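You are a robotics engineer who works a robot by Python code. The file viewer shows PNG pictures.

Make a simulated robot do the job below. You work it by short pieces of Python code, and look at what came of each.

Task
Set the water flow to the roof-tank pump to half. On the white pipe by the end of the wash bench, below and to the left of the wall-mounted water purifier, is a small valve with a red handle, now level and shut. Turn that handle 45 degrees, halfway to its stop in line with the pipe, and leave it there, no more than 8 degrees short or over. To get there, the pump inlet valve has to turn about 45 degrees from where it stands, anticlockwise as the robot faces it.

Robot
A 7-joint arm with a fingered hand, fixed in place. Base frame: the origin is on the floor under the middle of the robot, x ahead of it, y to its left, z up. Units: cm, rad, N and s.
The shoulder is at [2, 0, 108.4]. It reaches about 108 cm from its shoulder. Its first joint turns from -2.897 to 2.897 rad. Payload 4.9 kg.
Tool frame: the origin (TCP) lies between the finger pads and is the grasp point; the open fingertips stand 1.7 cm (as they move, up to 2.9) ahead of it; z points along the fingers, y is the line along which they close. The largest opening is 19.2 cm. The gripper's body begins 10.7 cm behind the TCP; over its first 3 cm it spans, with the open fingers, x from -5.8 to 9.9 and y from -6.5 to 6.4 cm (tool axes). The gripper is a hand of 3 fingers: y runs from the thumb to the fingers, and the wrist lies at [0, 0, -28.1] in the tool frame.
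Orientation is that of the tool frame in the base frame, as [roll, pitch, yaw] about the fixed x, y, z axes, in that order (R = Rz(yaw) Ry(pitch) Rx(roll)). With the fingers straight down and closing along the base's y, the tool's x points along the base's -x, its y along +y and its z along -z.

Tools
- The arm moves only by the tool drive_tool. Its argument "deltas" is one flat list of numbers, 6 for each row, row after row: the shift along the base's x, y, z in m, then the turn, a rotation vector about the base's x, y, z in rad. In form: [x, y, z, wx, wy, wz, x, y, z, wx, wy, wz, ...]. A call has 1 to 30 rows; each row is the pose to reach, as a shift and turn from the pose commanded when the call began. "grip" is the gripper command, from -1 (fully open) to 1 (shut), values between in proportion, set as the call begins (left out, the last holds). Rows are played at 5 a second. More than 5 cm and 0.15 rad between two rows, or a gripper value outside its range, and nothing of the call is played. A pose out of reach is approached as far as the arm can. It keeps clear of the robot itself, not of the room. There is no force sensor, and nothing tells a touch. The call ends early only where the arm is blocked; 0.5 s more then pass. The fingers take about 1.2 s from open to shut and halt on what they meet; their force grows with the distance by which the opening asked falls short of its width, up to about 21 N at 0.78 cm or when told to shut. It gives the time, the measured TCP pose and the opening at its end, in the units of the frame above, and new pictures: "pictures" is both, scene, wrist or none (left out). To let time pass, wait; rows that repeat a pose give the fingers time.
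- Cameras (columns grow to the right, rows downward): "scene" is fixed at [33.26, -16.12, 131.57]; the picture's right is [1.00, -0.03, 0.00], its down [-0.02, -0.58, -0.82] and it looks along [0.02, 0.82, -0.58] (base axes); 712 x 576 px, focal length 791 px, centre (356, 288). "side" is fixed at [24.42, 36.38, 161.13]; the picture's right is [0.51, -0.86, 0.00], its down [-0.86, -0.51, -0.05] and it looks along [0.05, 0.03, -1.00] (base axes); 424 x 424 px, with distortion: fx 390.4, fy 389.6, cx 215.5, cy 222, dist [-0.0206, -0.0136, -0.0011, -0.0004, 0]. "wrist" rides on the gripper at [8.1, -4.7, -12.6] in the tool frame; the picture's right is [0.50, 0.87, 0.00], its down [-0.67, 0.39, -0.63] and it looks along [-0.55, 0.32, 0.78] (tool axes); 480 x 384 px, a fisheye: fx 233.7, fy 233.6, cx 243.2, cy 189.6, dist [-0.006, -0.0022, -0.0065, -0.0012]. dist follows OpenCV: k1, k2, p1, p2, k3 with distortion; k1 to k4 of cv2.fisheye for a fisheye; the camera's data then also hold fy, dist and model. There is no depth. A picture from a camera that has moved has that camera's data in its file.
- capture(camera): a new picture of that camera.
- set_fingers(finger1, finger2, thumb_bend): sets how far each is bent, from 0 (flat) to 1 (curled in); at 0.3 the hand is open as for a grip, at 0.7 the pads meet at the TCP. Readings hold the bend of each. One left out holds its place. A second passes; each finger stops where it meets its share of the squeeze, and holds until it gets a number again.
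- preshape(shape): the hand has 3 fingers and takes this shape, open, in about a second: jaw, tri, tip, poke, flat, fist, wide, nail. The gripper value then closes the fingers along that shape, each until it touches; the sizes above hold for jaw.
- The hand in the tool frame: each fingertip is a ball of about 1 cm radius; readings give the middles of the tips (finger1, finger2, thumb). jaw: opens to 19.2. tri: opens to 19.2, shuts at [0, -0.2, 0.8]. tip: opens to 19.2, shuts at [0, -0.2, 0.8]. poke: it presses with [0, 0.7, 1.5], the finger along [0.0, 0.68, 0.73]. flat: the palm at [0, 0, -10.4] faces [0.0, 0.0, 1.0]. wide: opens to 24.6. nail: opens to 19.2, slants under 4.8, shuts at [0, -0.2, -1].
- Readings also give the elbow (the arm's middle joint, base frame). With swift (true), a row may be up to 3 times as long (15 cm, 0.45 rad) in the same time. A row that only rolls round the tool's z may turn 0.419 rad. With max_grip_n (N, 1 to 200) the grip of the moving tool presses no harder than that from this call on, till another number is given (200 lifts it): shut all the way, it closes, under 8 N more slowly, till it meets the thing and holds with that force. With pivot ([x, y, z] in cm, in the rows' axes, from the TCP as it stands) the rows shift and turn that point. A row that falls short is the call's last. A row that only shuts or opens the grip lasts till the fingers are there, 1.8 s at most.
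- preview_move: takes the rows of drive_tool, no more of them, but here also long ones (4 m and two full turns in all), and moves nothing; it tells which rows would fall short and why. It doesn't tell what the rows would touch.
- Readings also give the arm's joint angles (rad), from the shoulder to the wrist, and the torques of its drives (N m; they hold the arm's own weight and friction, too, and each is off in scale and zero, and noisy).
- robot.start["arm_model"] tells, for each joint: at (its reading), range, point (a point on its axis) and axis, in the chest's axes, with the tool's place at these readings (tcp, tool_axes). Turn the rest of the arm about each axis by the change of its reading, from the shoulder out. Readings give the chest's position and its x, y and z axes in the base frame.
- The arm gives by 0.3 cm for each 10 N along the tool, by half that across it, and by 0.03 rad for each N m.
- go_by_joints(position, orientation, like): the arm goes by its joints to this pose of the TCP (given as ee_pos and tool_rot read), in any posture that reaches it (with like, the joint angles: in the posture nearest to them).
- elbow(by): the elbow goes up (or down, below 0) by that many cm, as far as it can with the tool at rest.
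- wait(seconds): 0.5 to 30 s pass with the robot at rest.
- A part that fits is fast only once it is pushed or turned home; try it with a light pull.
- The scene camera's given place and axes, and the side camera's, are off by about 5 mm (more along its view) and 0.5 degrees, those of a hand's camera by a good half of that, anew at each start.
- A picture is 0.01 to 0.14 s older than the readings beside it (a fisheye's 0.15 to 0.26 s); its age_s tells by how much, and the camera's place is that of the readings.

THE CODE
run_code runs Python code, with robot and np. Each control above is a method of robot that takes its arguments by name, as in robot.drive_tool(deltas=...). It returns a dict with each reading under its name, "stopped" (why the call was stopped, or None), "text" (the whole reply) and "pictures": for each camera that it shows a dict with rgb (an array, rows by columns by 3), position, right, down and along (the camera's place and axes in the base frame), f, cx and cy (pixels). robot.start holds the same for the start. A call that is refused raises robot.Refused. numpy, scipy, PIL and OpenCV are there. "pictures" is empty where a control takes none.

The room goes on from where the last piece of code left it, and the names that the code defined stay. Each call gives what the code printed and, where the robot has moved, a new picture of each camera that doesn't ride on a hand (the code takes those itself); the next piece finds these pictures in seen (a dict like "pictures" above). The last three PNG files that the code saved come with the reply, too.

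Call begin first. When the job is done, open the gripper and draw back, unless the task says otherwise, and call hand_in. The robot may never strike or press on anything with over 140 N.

Request:
begin()

```text
The code runs in /workdir/runs/start0.
clock: 0.0
ee_pos: [11.37, 59.46, 99.24]
tool_rot: [-3.14, -0.001, -3.141]
opening: 19.19
shape: jaw
bend: [0.3, 0.3, 0.3]
fingertips: [[9.18, 5.31, 0.78], [-9.12, 5.28, 0.75], [-0.02, -10.58, 0.72]]
joint angles: [-1.529, 0.354, 0.187, 1.398, 0.0, 1.203, -0.042]
joint torques: [-0.22, -35.29, -13.03, -16.9, -0.98, 0.16, 0.16]
elbow: [2.59, 18.91, 138.66]
chest position: [0.02, 0.09, 108.34]
chest axes: [[1.0, 0.0, 0.0], [0.0, 1.0, -0.0001], [0.0, 0.0001, 1.0]]
at 0 s; pictures: scene, side
```

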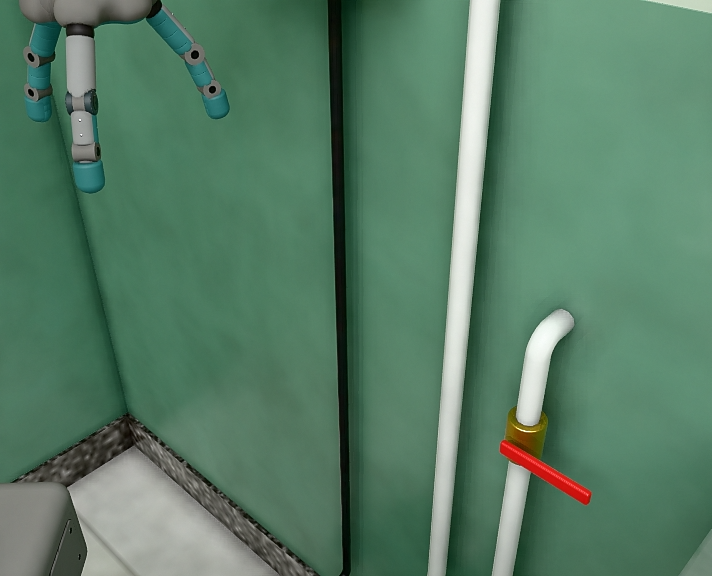

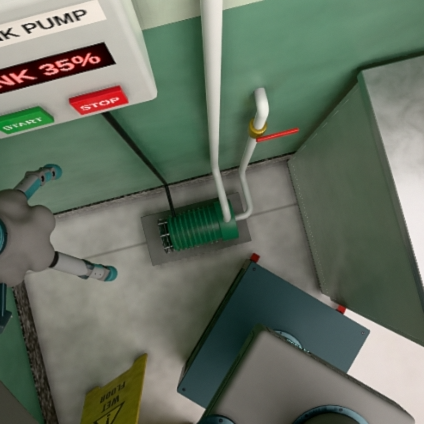

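```python
import cv2, json
from PIL import Image
print(robot.start.keys())
print(robot.start['arm_model'])
for k,v in robot.start['pictures'].items():
    print(k,{a:b for a,b in v.items() if a!='rgb'})
def crop(p,x0,y0,x1,y1,s,name):
    im=Image.fromarray(p['rgb']).crop((x0,y0,x1,y1)).resize(((x1-x0)*s,(y1-y0)*s),Image.BICUBIC); im.save(name)
P=robot.start['pictures']
crop(P['scene'],470,380,620,530,6,'a.png')
crop(P['side'],220,80,320,180,9,'b.png')
w=robot.capture(camera='wrist')
print(w.keys())
pw=w['pictures']['wrist']
print({a:b for a,b in pw.items() if a!='rgb'})
crop(pw,0,0,480,384,2,'c.png')
```

```text
dict_keys(['stopped', 'text', 'clock', 'ee_pos', 'tool_rot', 'opening', 'shape', 'bend', 'fingertips', 'joint angles', 'joint torques', 'elbow', 'chest position', 'chest axes', 'pictures', 'arm_model'])
{'at': [-1.52926, 0.35448, 0.18623, 1.39783, 0.0, 1.20306, -0.04154], 'range': [[-2.86234, 2.86234], [-1.46608, 2.05949], [-0.45379, 1.65806], [0.03491, 2.56563], [-2.86234, 2.86234], [-2.00713, 2.00713], [-3.00197, 3.00197]], 'point': [[2.0, -0.01, -17.32], [2.0, -0.01, 0.02], [2.26, 6.26, 16.99], [2.79, 18.95, 30.45], [3.37, 32.95, 29.31], [11.29, 59.37, 19.01], [11.29, 59.37, 12.01]], 'axis': [[0.0, 0.0001, -1.0], [-0.9991, 0.0415, 0.0], [-0.9991, 0.0415, 0.0], [-0.9991, 0.0415, 0.0], [0.0387, 0.9324, -0.3594], [-0.9991, 0.0415, -0.0001], [0.0001, 0.0001, -1.0]], 'slides': [False, False, False, False, False, False, False], 'tcp': [11.29, 59.37, -9.1], 'tool_axes': [[-1.0, -0.0001, -0.0001], [-0.0001, 1.0, 0.0001], [0.0001, 0.0001, -1.0]]}
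scene {'position': array([ 33.26, -16.12, 131.57]), 'right': array([ 0.9995, -0.0301,  0.    ]), 'down': array([-0.0174, -0.5769, -0.8166]), 'along': array([ 0.0246,  0.8163, -0.5771]), 'f': 791.3, 'cx': 356.0, 'cy': 288.0, 'age_s': 0.09}
wrist {'position': array([  3.21,  54.81, 111.83]), 'right': array([-4.994e-01,  8.664e-01, -2.000e-04]), 'down': array([0.6715, 0.3872, 0.6318]), 'along': array([ 0.5475,  0.3153, -0.7752]), 'f': 233.7, 'cx': 243.2, 'cy': 189.6, 'fy': 233.6, 'dist': array([-0.006 , -0.0022, -0.0065, -0.0012]), 'model': 'fisheye', 'age_s': 0.233}
side {'position': array([ 24.42,  36.38, 161.13]), 'right': array([ 0.5074, -0.8617,  0.    ]), 'down': array([-0.8605, -0.5067, -0.053 ]), 'along': array([ 0.0456,  0.0269, -0.9986]), 'f': 390.4, 'cx': 215.5, 'cy': 222.0, 'fy': 389.6, 'dist': array([-0.0206, -0.0136, -0.0011, -0.0004,  0.    ]), 'model': 'radial', 'age_s': 0.085}
dict_keys(['stopped', 'text', 'taken', 'pictures'])
{'position': array([  3.21,  54.81, 111.83]), 'right': array([-4.994e-01,  8.664e-01, -2.000e-04]), 'down': array([0.6715, 0.3872, 0.6318]), 'along': array([ 0.5475,  0.3153, -0.7752]), 'f': 233.7, 'cx': 243.2, 'cy': 189.6, 'fy': 233.6, 'dist': array([-0.006 , -0.0022, -0.0065, -0.0012]), 'model': 'fisheye', 'age_s': 0.233}
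at 0 s; pictures: a.png, b.png, c.png
```

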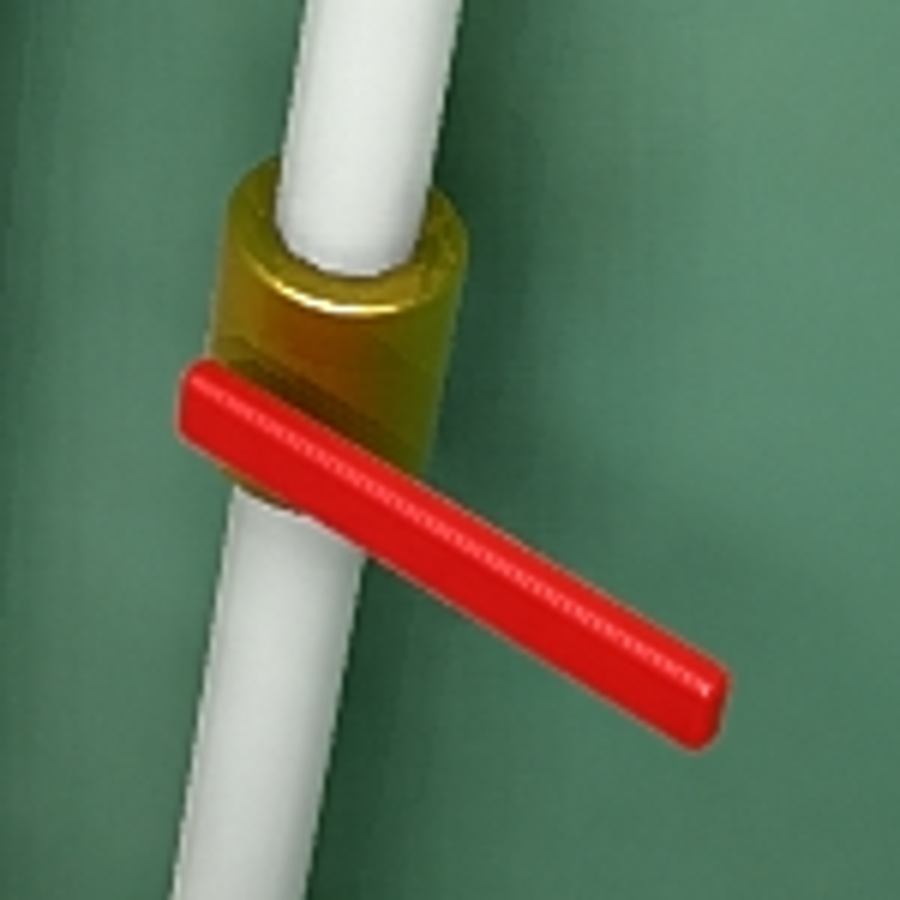

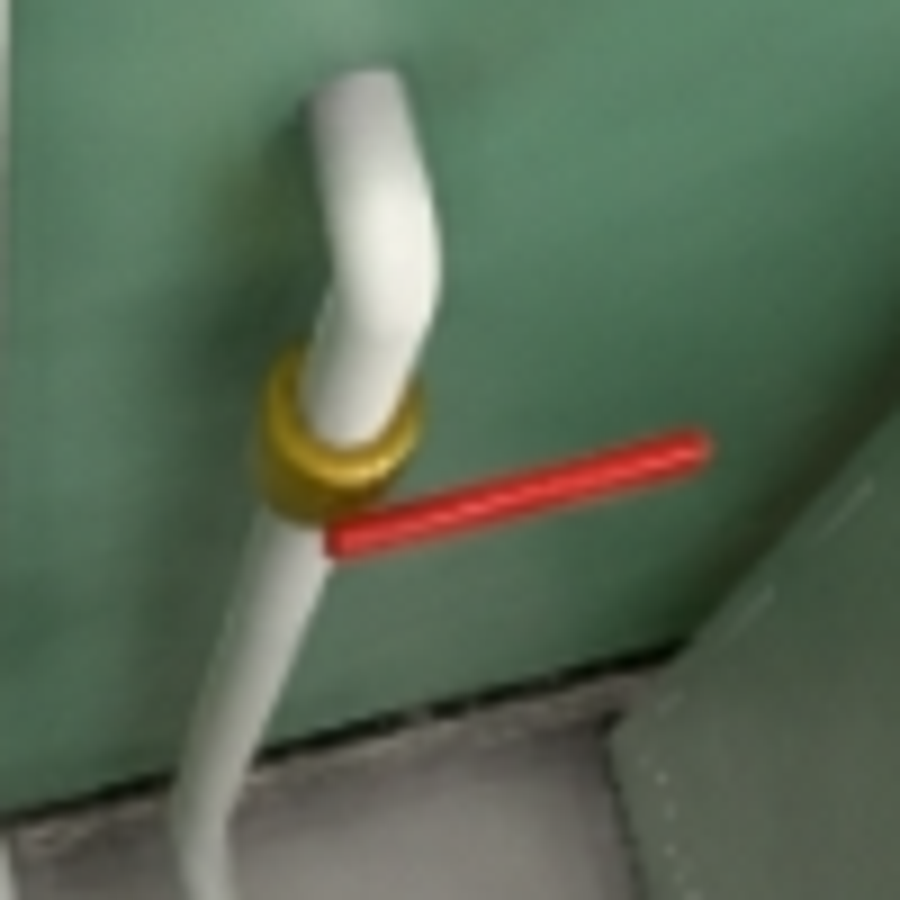

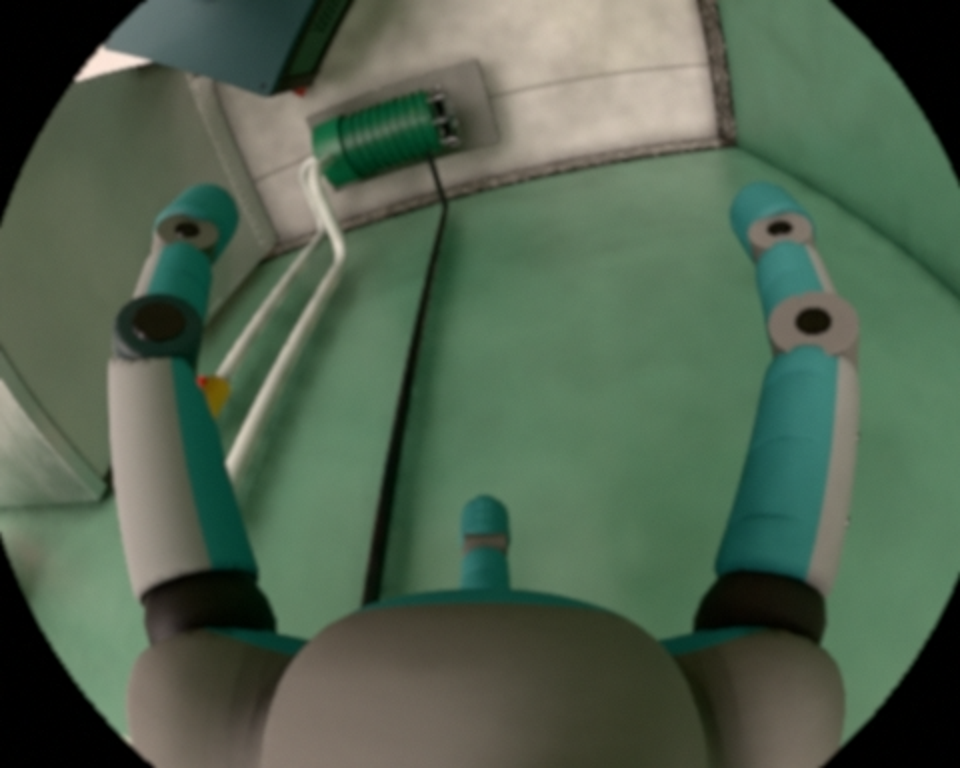

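```python
from scipy.spatial.transform import Rotation as Rot
def ray(p,u,v):
    fy=p.get('fy',p['f'])
    K=np.array([[p['f'],0,p['cx']],[0,fy,p['cy']],[0,0,1.]])
    pt=np.array([[[u,v]]],float)
    m=p.get('model')
    if m=='fisheye':
        x,y=(u-p['cx'])/p['f'],(v-p['cy'])/fy
        td=np.hypot(x,y); t=td; k=p['dist']
        for i in range(30):
            t=td/(1+k[0]*t**2+k[1]*t**4+k[2]*t**6+k[3]*t**8)
        c=np.array([x/td*np.sin(t),y/td*np.sin(t),np.cos(t)])
    elif m=='radial':
        q=cv2.undistortPoints(pt,K,np.array(p['dist'],float))[0,0]; c=np.array([q[0],q[1],1])
    else:
        c=np.array([(u-p['cx'])/p['f'],(v-p['cy'])/fy,1])
    d=c[0]*p['right']+c[1]*p['down']+c[2]*p['along']
    return np.array(p['position'],float),d/np.linalg.norm(d)
def proj(p,X):
    X=np.atleast_2d(np.array(X,float))-p['position']
    c=np.stack([X@p['right'],X@p['down'],X@p['along']],1)
    fy=p.get('fy',p['f']); m=p.get('model')
    if m=='fisheye':
        r=np.hypot(c[:,0],c[:,1]); t=np.arctan2(r,c[:,2]); k=p['dist']
        td=t*(1+k[0]*t**2+k[1]*t**4+k[2]*t**6+k[3]*t**8)
        x=c[:,0]/r*td; y=c[:,1]/r*td
    else:
        x=c[:,0]/c[:,2]; y=c[:,1]/c[:,2]
        if m=='radial':
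            k1,k2,p1,p2,k3=p['dist']; r2=x*x+y*y; f=1+k1*r2+k2*r2**2+k3*r2**3
            x,y=x*f+2*p1*x*y+p2*(r2+2*x*x), y*f+p1*(r2+2*y*y)+2*p2*x*y
    return np.stack([p['cx']+p['f']*x,p['cy']+fy*y],1)
def tri(rs):
    A=np.zeros((3,3));b=np.zeros(3)
    for o,d in rs:
        M=np.eye(3)-np.outer(d,d);A+=M;b+=M@o
    X=np.linalg.solve(A,b)
    return X,[round(float(np.linalg.norm(np.cross(X-o,d))),2) for o,d in rs]
def onz(p,u,v,z):
    o,d=ray(p,u,v); return o+d*(z-o[2])/d[2]
sc=lambda x,y:ray(P['scene'],470+x/6-.5,380+y/6-.5)
sd=lambda x,y:ray(P['side'],220+x/9-.5,80+y/9-.5)
np.set_printoptions(precision=2,suppress=True)
print('handle root end',tri([sc(195,398),sd(330,543)]))
print('handle tip',tri([sc(712,706),sd(710,448)]))
print('brass top',tri([sc(350,230),sd(348,415)]))
print('pipe at wall',tri([ray(P['scene'],566,320),sd(355,90)]))
print('floor line',onz(P['side'],60,215,0),onz(P['side'],288,158,0),onz(P['side'],15,228,0))
print('base',onz(P['side'],255,258,0))
for n,(u,v) in dict(benchcorner_floor=(290,160),b2=(325,295),).items(): print(n,onz(P['side'],u,v,0))
for z in (75,80,85,90): print(z,onz(P['side'],360,72,z),onz(P['side'],422,310,z))
crop(P['side'],0,0,424,424,2,'b.png')
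```

```text
handle root end (array([49.9 , 40.37, 71.47]), [0.05, 0.05])
handle tip (array([56.85, 33.15, 71.92]), [0.02, 0.02])
brass top (array([52.32, 41.5 , 74.22]), [0.19, 0.19])
pipe at wall (array([55.47, 44.46, 84.44]), [0.12, 0.12])
floor line [ 1.52 97.79  0.  ] [70.22 28.24  0.  ] [-12.68 111.2    0.  ]
base [27.21 19.16  0.  ]
benchcorner_floor [69.92 27.1   0.  ]
b2 [ 28.66 -13.29   0.  ]
75 [74.43 27.75 75.  ] [ 34.65 -10.41  75.  ]
80 [71.53 28.25 80.  ] [34.06 -7.69 80.  ]
85 [68.62 28.75 85.  ] [33.46 -4.98 85.  ]
90 [65.72 29.25 90.  ] [32.87 -2.26 90.  ]
at 0 s; pictures: b.png
```

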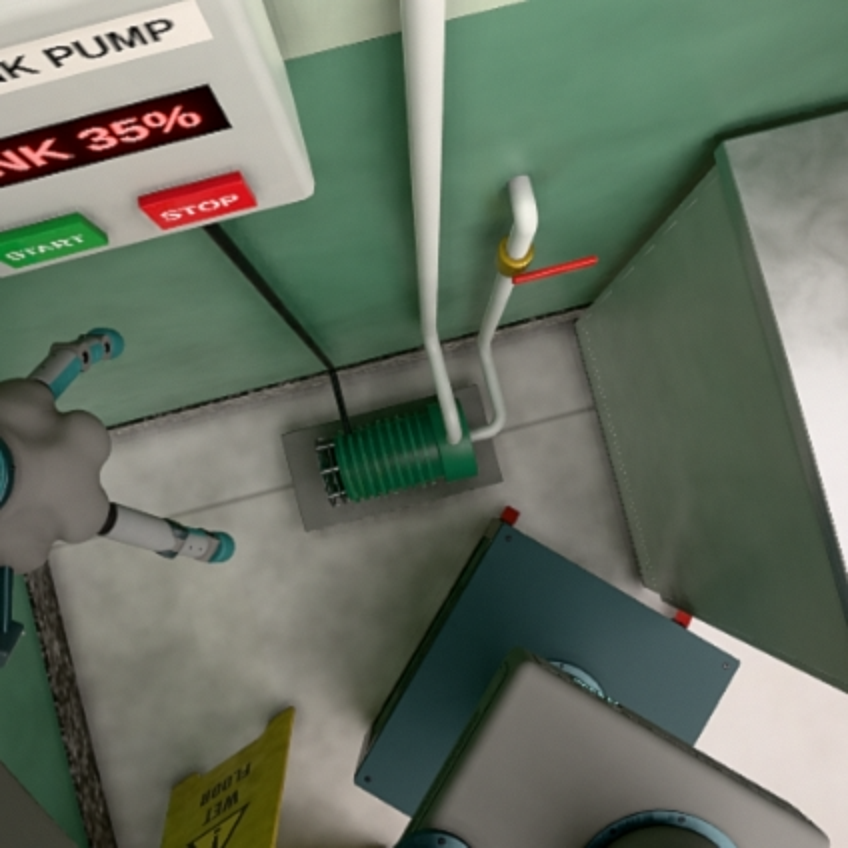

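```python
a=np.radians(44.6)
n=np.array([np.cos(a),np.sin(a),0]); r=np.array([np.sin(a),-np.cos(a),0]); up=np.array([0,0,1.])
def W(nn,rr,z): return nn*n+rr*r+z*up
def toW(X): return np.array([X@n,X@r,X[2]])
def onwall(p,u,v,nn):
    o,d=ray(p,u,v); return o+d*(nn-o@n)/(d@n)
print('outlet pipe', toW(onwall(P['scene'],462,270,66.4)), toW(onwall(P['side'],213,100,66.4)))
print('cable', toW(onwall(P['scene'],337,100,69.8)), toW(onwall(P['side'],105,114,69.8)))
for nn in (58,60,62): print('panel corner',toW(onwall(P['side'],156,97,nn)))
state=dict(robot.start)
def pose(s=None):
    s=s or state
    return np.array(s['ee_pos'],float),Rot.from_euler('xyz',s['tool_rot'])
def Rtool(pitch=0,roll=0):
    # z along n pitched down by pitch deg; y up; roll = anticlockwise as robot faces wall
    R0=Rot.from_matrix(np.stack([-r,up,n],1))
    return Rot.from_rotvec(-n*np.radians(roll))*Rot.from_rotvec(-r*np.radians(pitch))*R0
cmd=list(pose())
def rows_to(way,step=3.0,rstep=0.1,start=None):
    p0,R0=start or cmd; rows=[]; pa,Ra=p0,R0
    for pb,Rb in way:
        dv=(Rb*Ra.inv()).as_rotvec()
        N=int(max(1,np.ceil(np.linalg.norm(pb-pa)/step),np.ceil(np.linalg.norm(dv)/rstep)))
        for i in range(1,N+1):
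            t=i/N; p=pa+(pb-pa)*t; R=Rot.from_rotvec(dv*t)*Ra
            rows.append(list((p-p0)/100)+list((R*R0.inv()).as_rotvec()))
        pa,Ra=pb,Rb
    return rows
def show(s):
    p,R=pose(s)
    print('t',s['clock'],'stopped',s['stopped'],'TCPw',toW(p),'open',s['opening'],'bend',s['bend'],'elbowW',toW(np.array(s['elbow'])))
    print('  q',s['joint angles'],'tau',s['joint torques'],'tips',s['fingertips'])
def go(way,step=3.0,rstep=0.1,**kw):
    global state
    rows=rows_to(way,step,rstep); assert len(rows)<=30,len(rows)
    state=robot.drive_tool(deltas=[float(x) for rr in rows for x in rr],**kw)
    cmd[0],cmd[1]=way[-1]
    show(state); p,R=pose()
    print('  err',toW(p-cmd[0]),np.degrees((R*cmd[1].inv()).as_rotvec()))
    return state
def prev(way,step=3.0,rstep=0.1):
    rows=rows_to(way,step,rstep); print(len(rows))
    print(robot.preview_move(deltas=[float(x) for rr in rows for x in rr])['text'])
print(toW(cmd[0]), Rtool(30).as_matrix())
way=[(W(42,-12,92),Rtool(60,0)),(W(48,10,80),Rtool(25,0))]
prev(way)
prev(way+[(W(54,13.5,72),Rtool(0,0)),(W(63,13.5,72),Rtool(0,0)),(W(63,11.6,76.4),Rtool(0,45))],5,.2)
```

```text
outlet pipe [66.4  -2.31 88.  ] [66.4  -3.29 96.49]
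cable [ 69.8  -22.84  98.89] [ 69.8  -22.19  93.27]
panel corner [ 58.   -10.9  124.13]
panel corner [ 60.   -11.19 119.22]
panel corner [ 62.   -11.47 114.31]
[ 49.85 -34.35  99.24] [[-0.7   0.36  0.62]
 [ 0.71  0.35  0.61]
 [ 0.    0.87 -0.5 ]]
19
would fall short: row 14, 15, 16, 17, 18, 19 (row 14: the arm would meet the robot's body; short by 1.6 cm and 0.035 rad; another posture of the arm reaches the last pose)
fingertips at the last pose, as now bent (base frame): [[36.9, 35.1, 84.5], [49.6, 22.1, 84.5], [38.5, 23.9, 70.1]]
20
would fall short: row 8, 9, 10, 11, 12, 13, 14, 15, 16, 17, 18, 19, 20 (row 8: the arm would meet the robot's body; short by 3.2 cm and 0.07 rad; another posture of the arm reaches the last pose)
fingertips at the last pose, as now bent (base frame): [[46.3, 43.7, 73.7], [55.4, 34.5, 86.6], [58.8, 31.1, 68.9]]
at 0 s; pictures: scene, side
```

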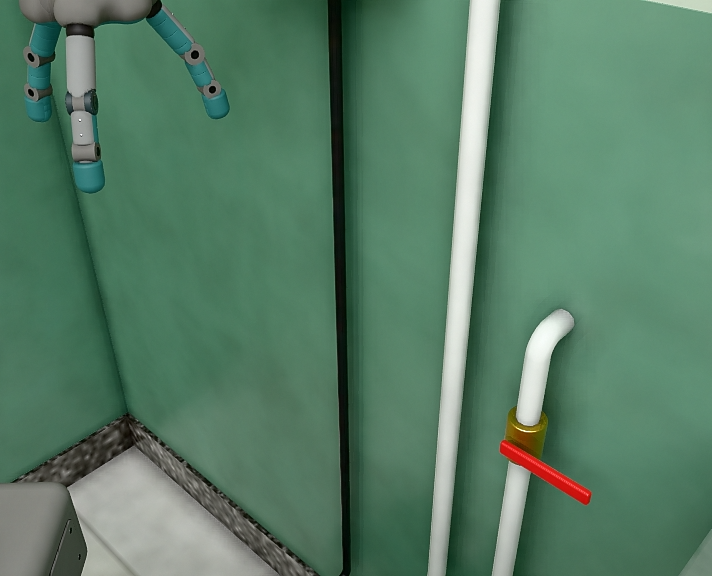

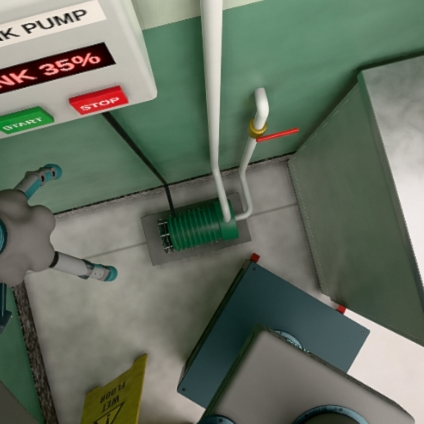

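```python
w1=(W(50,-12,86),Rtool(65,0))
for way in ([w1,(W(53,12,76),Rtool(30,0))],
            [w1,(W(53,12,76),Rtool(30,0)),(W(57,13.5,72),Rtool(0,0)),(W(63,13.5,72),Rtool(0,0)),(W(63,11.6,76.4),Rtool(0,45))],
            [w1,(W(53,12,76),Rtool(30,0)),(W(57,13.5,73),Rtool(15,0)),(W(63,13.5,72),Rtool(15,0)),(W(63,11.6,76.4),Rtool(15,45))]):
    prev(way,5,.15)
```

```text
13
would fall short: row 10, 11, 12, 13 (row 10: joint 3 at its end (1 is at the shoulder); short by 2.3 cm and 0.052 rad; another posture of the arm reaches the last pose)
fingertips at the last pose, as now bent (base frame): [[42.1, 37.4, 80.2], [54.8, 24.4, 80.2], [42.8, 25.4, 66.4]]
25
would fall short: row 10, 11, 12, 13, 14, 15, 16, 17, 18, 19, 20, 21, 22, 23, 24, 25 (row 10: joint 3 at its end (1 is at the shoulder); short by 2.3 cm and 0.052 rad; another posture of the arm reaches the last pose)
fingertips at the last pose, as now bent (base frame): [[46.3, 43.7, 73.7], [55.4, 34.5, 86.6], [58.8, 31.1, 68.9]]
23
would fall short: row 10, 11, 12, 13, 14, 15, 16, 17, 18, 19, 20, 21, 22, 23 (row 10: joint 3 at its end (1 is at the shoulder); short by 2.3 cm and 0.052 rad; another posture of the arm reaches the last pose)
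fingertips at the last pose, as now bent (base frame): [[47.5, 44.5, 73.5], [56.5, 35.3, 86.3], [56.7, 29.3, 69.0]]
at 0 s; pictures: scene, side
```

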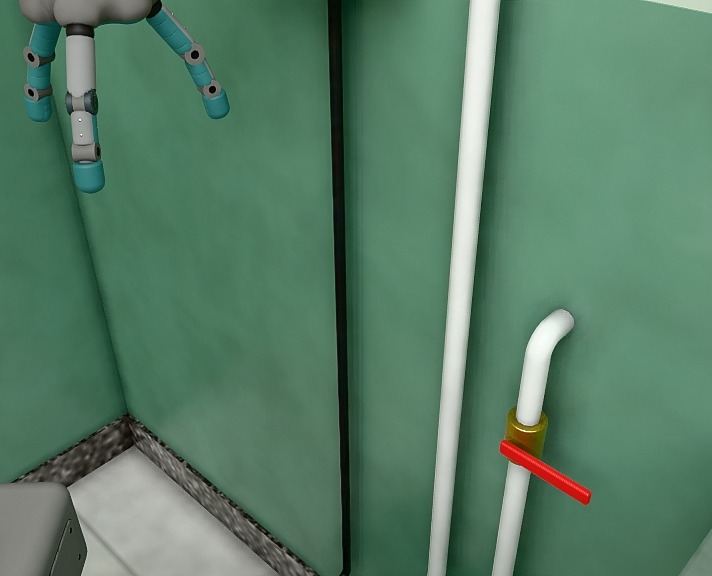

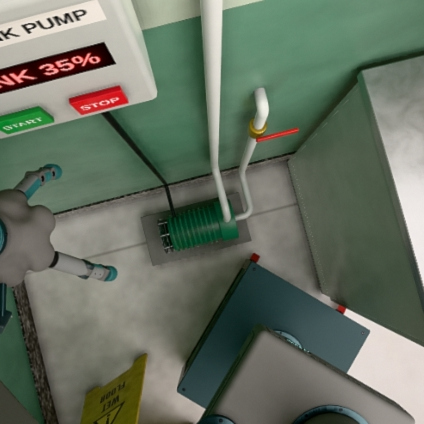

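```python
from scipy.optimize import least_squares
am=robot.start['arm_model']; q0=np.array(am['at']); rng=np.array(am['range'])
ch=np.array(robot.start['chest position'])
def fk(q,pts=False):
    R=np.eye(3); t=np.zeros(3); J=[]
    for i in range(7):
        ax=np.array(am['axis'][i]); ax/=np.linalg.norm(ax); p=np.array(am['point'][i])
        J.append(R@p+t+ch)
        Ri=Rot.from_rotvec(ax*(q[i]-q0[i])).as_matrix()
        t=R@(p-Ri@p)+t; R=R@Ri
    X=R@np.array(am['tcp'])+t+ch; Rt=Rot.from_matrix(R@np.array(am['tool_axes']).T)
    return (X,Rt,np.array(J)) if pts else (X,Rt)
def ik(p,R,qi,w=0.02):
    def f(q):
        X,Rt=fk(q); return np.r_[X-p,30*(Rt*R.inv()).as_rotvec(),w*(q-qi)]
    s=least_squares(f,np.clip(qi,rng[:,0]+1e-3,rng[:,1]-1e-3),bounds=(rng[:,0],rng[:,1]))
    return s.x,np.linalg.norm(s.fun[:6])
for name,(p,R) in dict(a=w1,b=(W(53,12,76),Rtool(30,0)),c=(W(57,13.5,72),Rtool(0,0)),d=(W(63,13.5,72),Rtool(0,0)),e=(W(63,11.6,76.4),Rtool(0,45))).items():
    for qi in ([-0.6,1.0,0.5,1.5,0,-1.2,0],[-0.6,1.0,0.5,1.5,2.5,1.2,-2.5],[-0.6,1.0,0.5,1.5,-2.5,1.2,2.5]):
        q,e=ik(p,R,np.array(qi)); X,Rt,J=fk(q,True)
        print(name,q,round(e,2),'elbow',J[3],'wrist',J[5])
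```

```text
a [-1.26 -0.22  0.65  2.09 -0.72  0.3   1.14] 0.0 elbow [  4.23   6.96 140.78] wrist [ 18.72  35.31 111.48]
a [-0.96  0.09  0.17  2.19  2.85 -0.27 -2.69] 0.0 elbow [  7.87   8.42 142.79] wrist [ 18.72  35.31 111.48]
a [-1.22  0.17 -0.01  2.48 -1.03  0.21  1.42] 0.0 elbow [  5.37   9.19 143.46] wrist [ 18.72  35.31 111.48]
b [-0.64  0.44  0.5   2.23 -0.14 -1.07 -0.  ] 0.0 elbow [ 21.75  14.72 132.3 ] wrist [28.83 11.58 90.06]
b [-0.22  0.14  0.94  1.86  2.5   0.88 -3.  ] 0.0 elbow [ 21.82   4.43 131.34] wrist [28.83 11.58 90.06]
b [-0.61 -0.6   1.66  1.67 -2.86  0.56  2.82] 10.07 elbow [  8.07   4.3  128.74] wrist [22.86 22.62 92.72]
c [-0.59  0.92  0.7   1.71 -0.2  -1.76 -0.04] 0.0 elbow [ 28.89  17.92 114.35] wrist [30.05 10.67 72.  ]
c [-0.17  0.39  1.66  0.89  2.51  1.4  -3.  ] 0.64 elbow [ 22.83   3.57 113.34] wrist [30.47 10.44 72.11]
c [-0.69  0.33  1.66  1.07 -2.86  1.46  3.  ] 13.01 elbow [ 18.09  13.21 114.62] wrist [21.18 24.21 73.13]
d [-0.62  0.96  0.63  1.62 -0.16 -1.64 -0.01] 0.0 elbow [ 28.71  19.14 114.38] wrist [34.32 14.88 72.  ]
d [-0.26  0.5   1.54  0.81  2.61  1.33 -3.  ] 0.0 elbow [ 24.2    6.06 112.37] wrist [34.32 14.88 72.  ]
d [-0.68  0.41  1.66  0.86 -2.86  1.33  3.  ] 12.44 elbow [ 18.47  13.44 112.9 ] wrist [25.84 27.87 73.03]
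e [-0.68  0.82  0.64  1.73 -0.1  -1.62 -0.79] 0.0 elbow [ 26.73  19.91 118.71] wrist [32.99 16.24 76.4 ]
e [-0.22  0.03  1.66  0.75  2.    0.89 -3.  ] 14.32 elbow [ 19.6    3.92 120.45] wrist [44.2  12.23 87.08]
e [-0.71  1.29 -0.22  2.22 -2.86  1.72  2.4 ] 11.44 elbow [ 28.63  23.01 118.63] wrist [24.13 27.79 76.1 ]
at 0 s; pictures: none, as the robot has not moved
```

```python
def cyl(az,rad,z,pitch):
    A=np.radians(az); p=np.array([2+rad*np.cos(A),rad*np.sin(A),z])
    return p, Rot.from_rotvec(up*(A-a))*Rtool(pitch,0)
way1=[cyl(70,55,95,90),cyl(55,50,90,85),cyl(36,50,85,75)]
way2=[cyl(36,51,79,50),cyl(36,52,76,30)]
for p,R in way1+way2: print(toW(p))
prev(way1+way2,4,.12)
prev(way1+way2+[(W(53,12,76),Rtool(30,0)),(W(57,13.5,72),Rtool(0,0)),(W(63,13.5,72),Rtool(0,0)),(W(63,11.6,76.4),Rtool(0,45))],8,.2)
```

```text
[ 51.11 -22.19  95.  ]
[50.6  -7.62 90.  ]
[50.86  8.88 85.  ]
[51.85  9.03 79.  ]
[52.84  9.18 76.  ]
20
would fall short: row 17, 18, 19, 20 (row 17: joint 3 at its end (1 is at the shoulder); short by 0.7 cm and 0.07 rad; another posture of the arm reaches the last pose)
fingertips at the last pose, as now bent (base frame): [[41.4, 39.8, 80.2], [52.0, 25.1, 80.2], [40.3, 27.8, 66.4]]
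21
would fall short: row 10, 11, 12, 13, 14, 15, 16, 17, 18, 19, 20, 21 (row 10: joint 3 at its end (1 is at the shoulder); short by 1.0 cm and 0.07 rad; another posture of the arm reaches the last pose)
fingertips at the last pose, as now bent (base frame): [[46.3, 43.7, 73.7], [55.4, 34.5, 86.6], [58.8, 31.1, 68.9]]
at 0 s; pictures: scene, side
```

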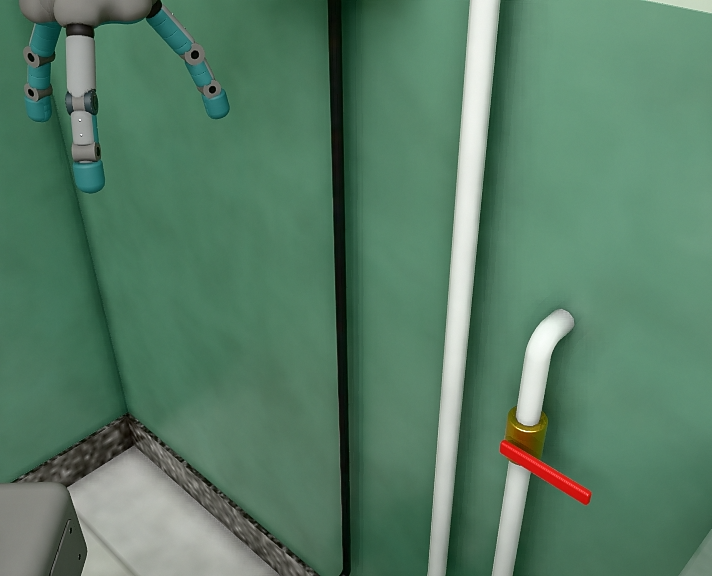

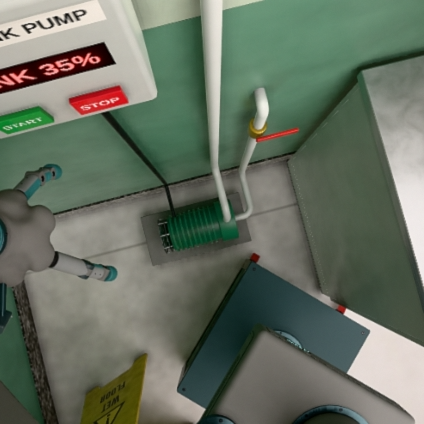

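```python
s=go(way1,3,.1,grip=0.2,pictures='wrist')
crop(s['pictures']['wrist'],0,0,480,384,2,'c.png')
qa=np.array(s['joint angles'])
pb,Rb=cyl(36,52,77,35)
qb,e=ik(pb,Rb,np.array([-0.63,0.45,0.5,2.1,0,-0.9,0])); print(qb,e)
for t in np.linspace(0,1,6):
    X,Rt,J=fk(qa+(qb-qa)*t,True); print(toW(X),Rt.as_matrix()[:,2],J[5])
```

```text
t 3.9 stopped None TCPw [50.83  8.92 84.78] open 7.69 bend [0.54, 0.54, 0.54] elbowW [ 12.57   1.48 140.92]
  q [-0.785, -0.014, 0.466, 1.983, -0.089, 0.449, 0.234] tau [-0.63, -24.13, -10.61, -13.63, -0.69, -0.58, 0.16] tips [[4.19, 2.39, 0.71], [-4.21, 2.42, 0.7], [-0.02, -4.82, 0.82]]
  err [-0.03  0.04 -0.22] [ 0.06 -0.08 -0.12]
[-0.86  0.34  0.48  2.23  0.25 -0.87 -0.03] 1.2401114538441318e-05
[50.78  8.91 84.76] [ 0.21  0.15 -0.97] [ 36.55  24.99 111.91]
[52.72  7.21 81.29] [ 0.27  0.28 -0.92] [ 34.92  24.13 107.2 ]
[53.93  6.41 78.78] [ 0.36  0.37 -0.86] [ 32.92  22.87 102.9 ]
[54.38  6.56 77.23] [ 0.45  0.44 -0.78] [30.63 21.23 99.09]
[54.02  7.55 76.62] [ 0.56  0.47 -0.68] [28.11 19.27 95.82]
[52.84  9.18 77.  ] [ 0.66  0.48 -0.57] [25.44 17.03 93.13]
at 4 s; pictures: scene, side, c.png
```

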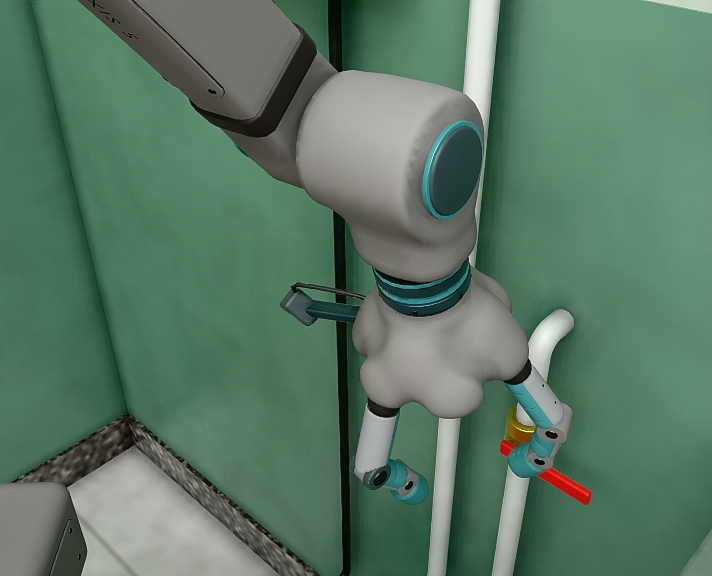

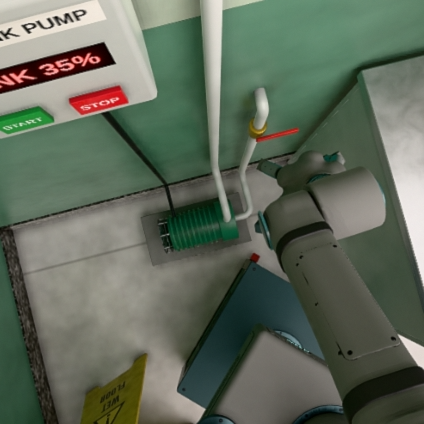

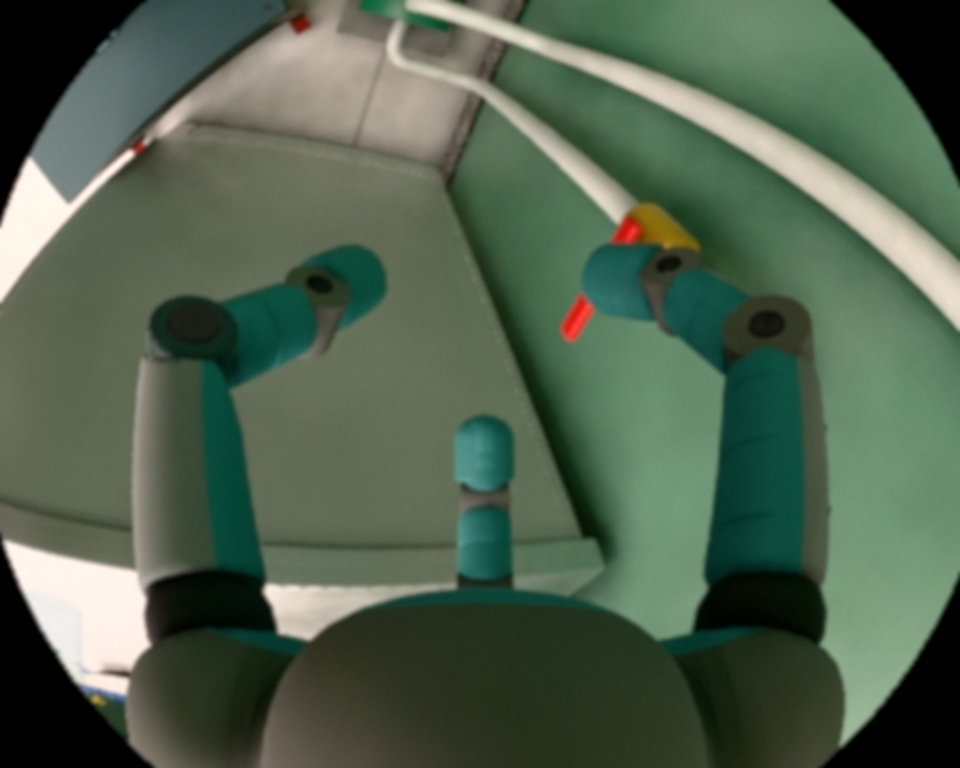

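```python
wrist_views=[s['pictures']['wrist']]
way=[(W(51,8.3,83),Rtool(72,0)),(W(52,8.3,79),Rtool(50,0)),(W(53,8.3,76),Rtool(30,0))]
prev(way,2,.06)
pb,Rb=way[-1]
qb,e=ik(pb,Rb,np.array([-0.78,0.45,0.5,2.1,0,-0.9,0])); print(qb,e)
for t in np.linspace(0,1,6):
    X,Rt,J=fk(qa+(qb-qa)*t,True); print(toW(X),Rt.as_matrix()[:,2],J[5])
```

```text
16
every row is in reach
fingertips at the last pose, as now bent (base frame): [[41.9, 35.6, 77.7], [47.8, 29.6, 77.7], [42.3, 30.0, 71.5]]
[-0.77  0.4   0.56  2.21 -0.   -1.07 -0.  ] 4.369259157907978e-06
[50.78  8.91 84.76] [ 0.21  0.15 -0.97] [ 36.55  24.99 111.91]
[53.17  8.23 80.72] [ 0.29  0.28 -0.91] [ 35.38  23.67 106.43]
[54.59  7.81 77.8 ] [ 0.38  0.39 -0.84] [ 33.69  21.87 101.42]
[55.02  7.7  76.05] [ 0.46  0.48 -0.74] [31.56 19.64 96.97]
[54.49  7.88 75.46] [ 0.54  0.55 -0.63] [29.05 17.06 93.17]
[53.   8.3 76. ] [ 0.62  0.61 -0.5 ] [26.23 14.21 90.06]
at 4 s; pictures: scene, side
```

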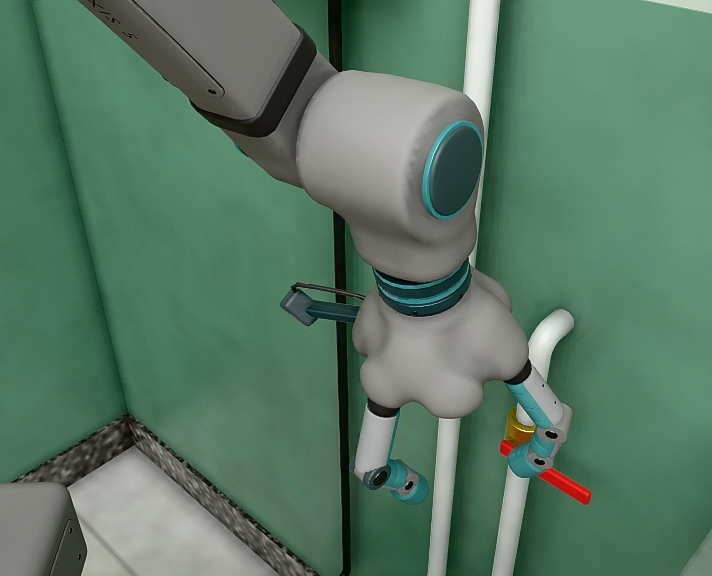

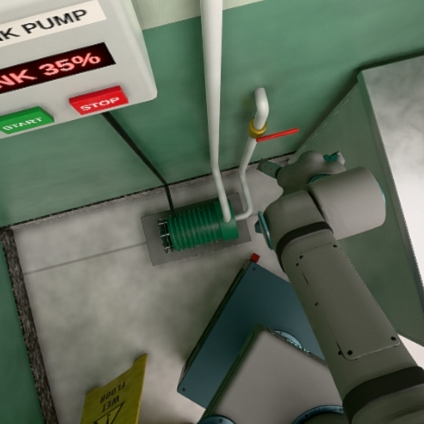

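```python
s=go(way,2,.06,pictures='wrist')
def wcap():
    robot.wait(seconds=0.5)
    p=robot.capture(camera='wrist')['pictures']['wrist']; wrist_views.append(p); return p
pw=wcap()
crop(pw,0,0,480,384,2,'c.png')
prev([(W(55,12,73),Rtool(10,0)),(W(56,13,72),Rtool(0,0)),(W(63,13.5,72),Rtool(0,0)),(W(63,11.6,76.4),Rtool(0,48))],3,.1)
```

```text
t 7.7 stopped None TCPw [53.02  8.48 76.04] open 7.68 bend [0.54, 0.54, 0.54] elbowW [ 21.55   1.67 131.84]
  q [-0.773, 0.131, 0.923, 2.012, -0.003, -0.976, 0.0] tau [-0.76, -22.54, -8.61, -6.17, -0.28, -1.68, 0.26] tips [[4.19, 2.39, 0.71], [-4.21, 2.42, 0.7], [-0.02, -4.82, 0.82]]
  err [0.02 0.18 0.04] [ 0.1  -0.1  -0.13]
18
every row is in reach
fingertips at the last pose, as now bent (base frame): [[50.3, 39.7, 74.9], [54.2, 35.7, 81.1], [56.0, 33.9, 73.2]]
at 8 s; pictures: scene, side, c.png
```

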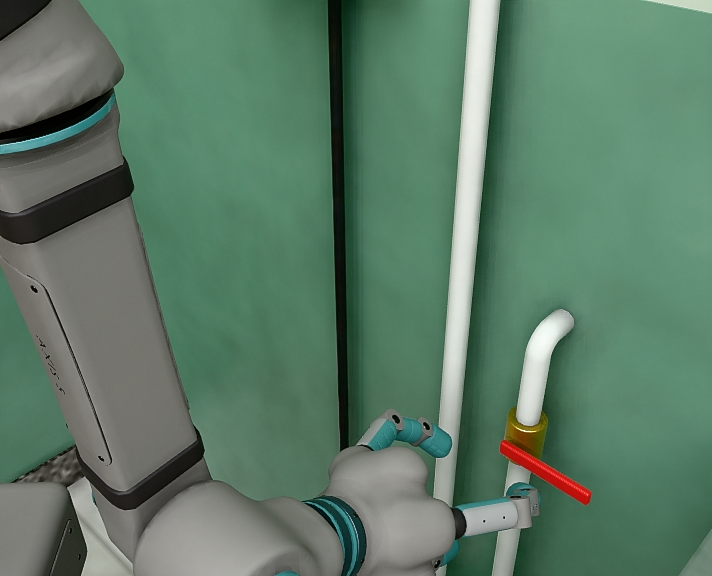

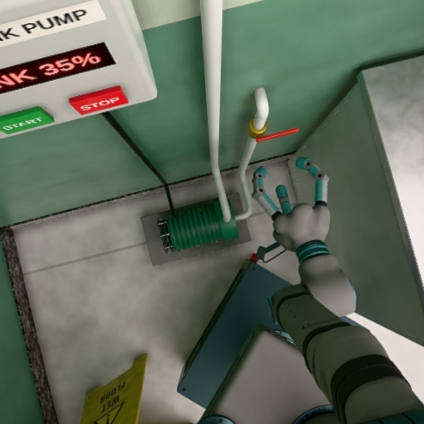

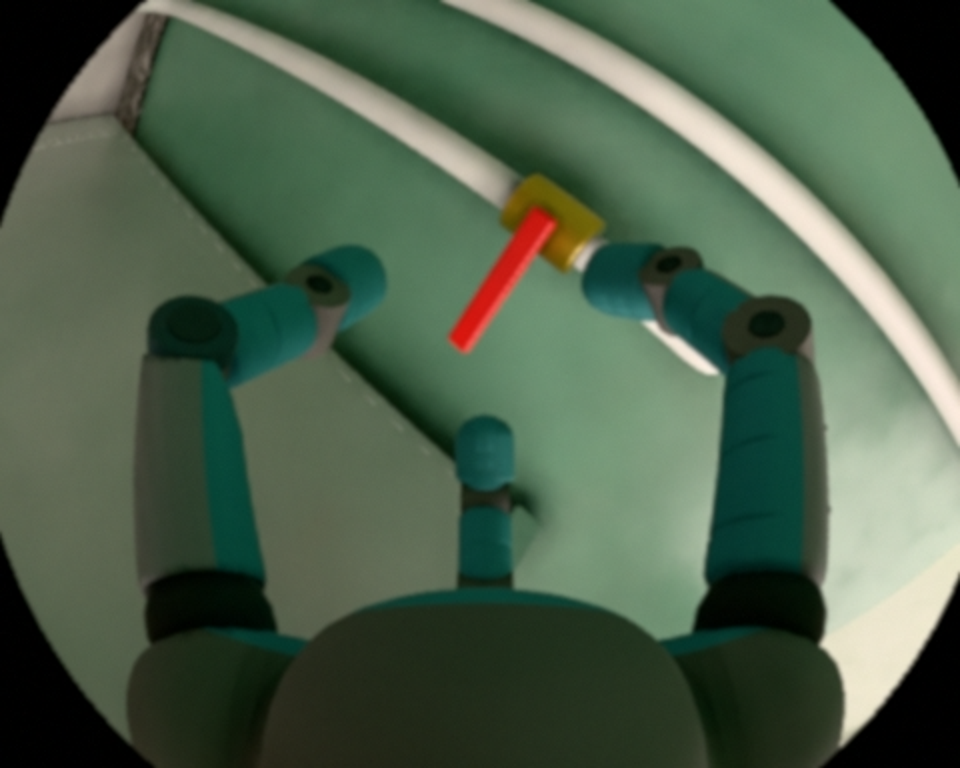

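```python
s=go([(W(55,13,73),Rtool(10,0)),(W(56,16,74),Rtool(0,0))],2,.06)
p2=wcap()
s=go([(W(57,12,68),Rtool(0,0))],2,.06)
p3=wcap()
s=go([(W(57,13,71.7),Rtool(0,0))],2,.06)
p4=wcap()
def mark(p,pts,s=2,box=None):
    im=cv2.resize(p['rgb'],None,fx=s,fy=s,interpolation=cv2.INTER_CUBIC)
    for u,v in proj(p,pts): cv2.circle(im,(int(round((u+.5)*s)),int(round((v+.5)*s))),3,(0,255,255),-1)
    if box: im=im[box[1]*s:box[3]*s,box[0]*s:box[2]*s]
    return im
pts=[[49.9,40.37,71.47],[56.85,33.15,71.92],[52.32,41.5,74.22]]
Image.fromarray(np.vstack([np.hstack([mark(p,pts,3,(160,40,360,240)) for p in pp]) for pp in ((pw,p2),(p3,p4))])).save('c.png')
```

```text
t 10.3 stopped None TCPw [55.78 16.16 74.04] open 7.68 bend [0.54, 0.54, 0.54] elbowW [ 27.28   9.14 116.6 ]
  q [-0.487, 0.585, 1.15, 1.494, -0.291, -1.655, -0.026] tau [-0.54, -28.61, -7.39, -4.25, -0.12, -2.17, 0.17] tips [[4.19, 2.39, 0.71], [-4.21, 2.42, 0.7], [-0.02, -4.82, 0.82]]
  err [-0.22  0.16  0.04] [-0.09  0.09 -0.13]
t 12.0 stopped None TCPw [56.85 12.06 68.12] open 7.68 bend [0.54, 0.54, 0.54] elbowW [ 29.59   5.01 110.4 ]
  q [-0.642, 0.806, 1.15, 1.297, -0.134, -1.682, -0.017] tau [-0.19, -29.69, -6.34, -3.58, -0.08, -1.94, 0.2] tips [[4.19, 2.39, 0.71], [-4.21, 2.42, 0.7], [-0.02, -4.82, 0.82]]
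  err [-0.15  0.06  0.12] [-0.01 -0.15 -0.07]
t 13.4 stopped None TCPw [56.94 13.09 71.86] open 7.68 bend [0.54, 0.54, 0.54] elbowW [ 28.84   5.87 114.15]
  q [-0.607, 0.663, 1.154, 1.419, -0.169, -1.658, -0.017] tau [0.11, -28.5, -6.59, -4.37, -0.19, -2.15, 0.15] tips [[4.19, 2.39, 0.71], [-4.21, 2.42, 0.7], [-0.02, -4.82, 0.82]]
  err [-0.06  0.09  0.16] [-0.25  0.09 -0.13]
at 14 s; pictures: scene, side, c.png
```

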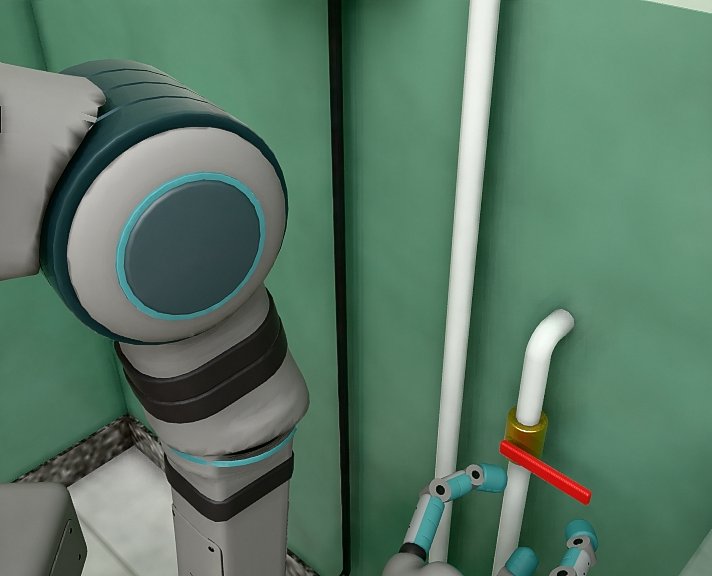

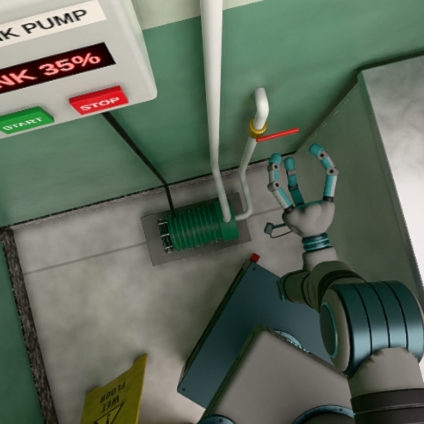

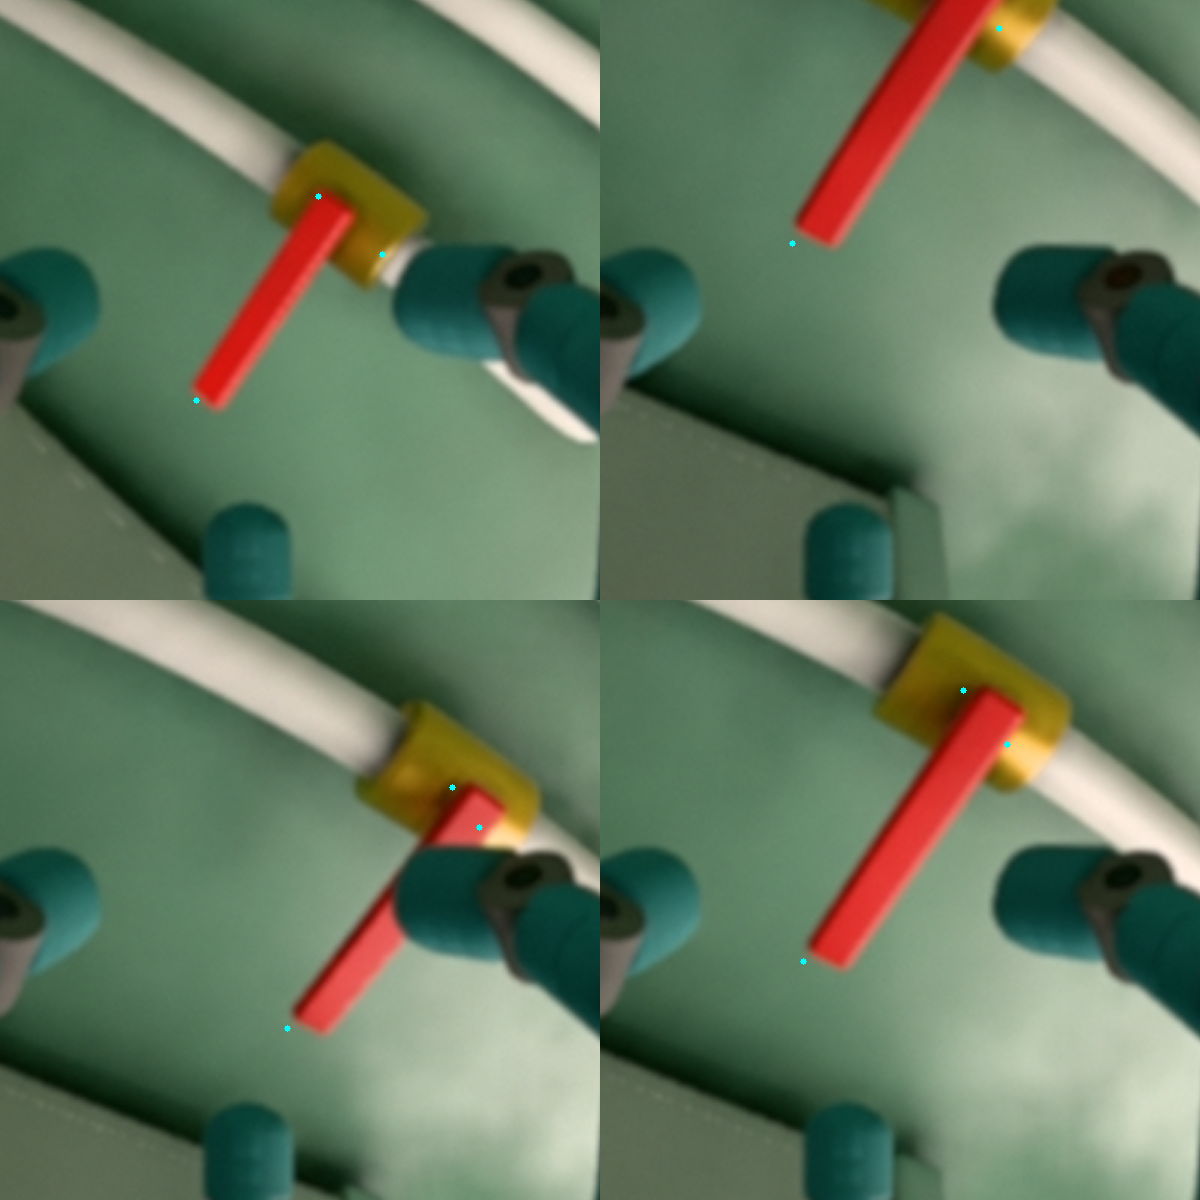

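```python
def wr(p,x,y): return ray(p,160+(x%600)/3-.5,40+(y%600)/3-.5)
tip,e=tri([wr(pw,207,398),wr(p2,816,236),wr(p3,310,1025),wr(p4,828,959)]); print('tip',toW(tip),e)
root,e=tri([wr(pw,341,201),wr(p3,487,795),wr(p4,1006,699)]); print('root',toW(root),e)
br,e=tri([wr(pw,350,213),wr(p3,450,783),wr(p4,973,702)]); print('brass',toW(br),e)
print('fixed', toW(np.array(pts[0])),toW(np.array(pts[1])),toW(np.array(pts[2])))
p,R=pose(); tips=p+R.apply(np.array(state['fingertips']))
A=mark(p4,tips,2)
B=mark(seen['scene'],np.vstack([tips,tip,root]),4,(420,400,620,576))
C=mark(seen['side'],np.vstack([tips,tip,root]),7,(235,100,345,210))
Image.fromarray(A).save('a.png');Image.fromarray(B).save('b.png');Image.fromarray(C).save('c.png')
```

```text
tip [63.31 15.57 72.4 ] [0.02, 0.01, 0.05, 0.06]
root [63.44  5.83 72.41] [0.02, 0.07, 0.09]
brass [66.06  6.55 72.32] [0.04, 0.11, 0.1]
fixed [63.88  6.29 71.47] [63.76 16.31 71.92] [66.39  7.19 74.22]
at 14 s; pictures: a.png, b.png, c.png
```

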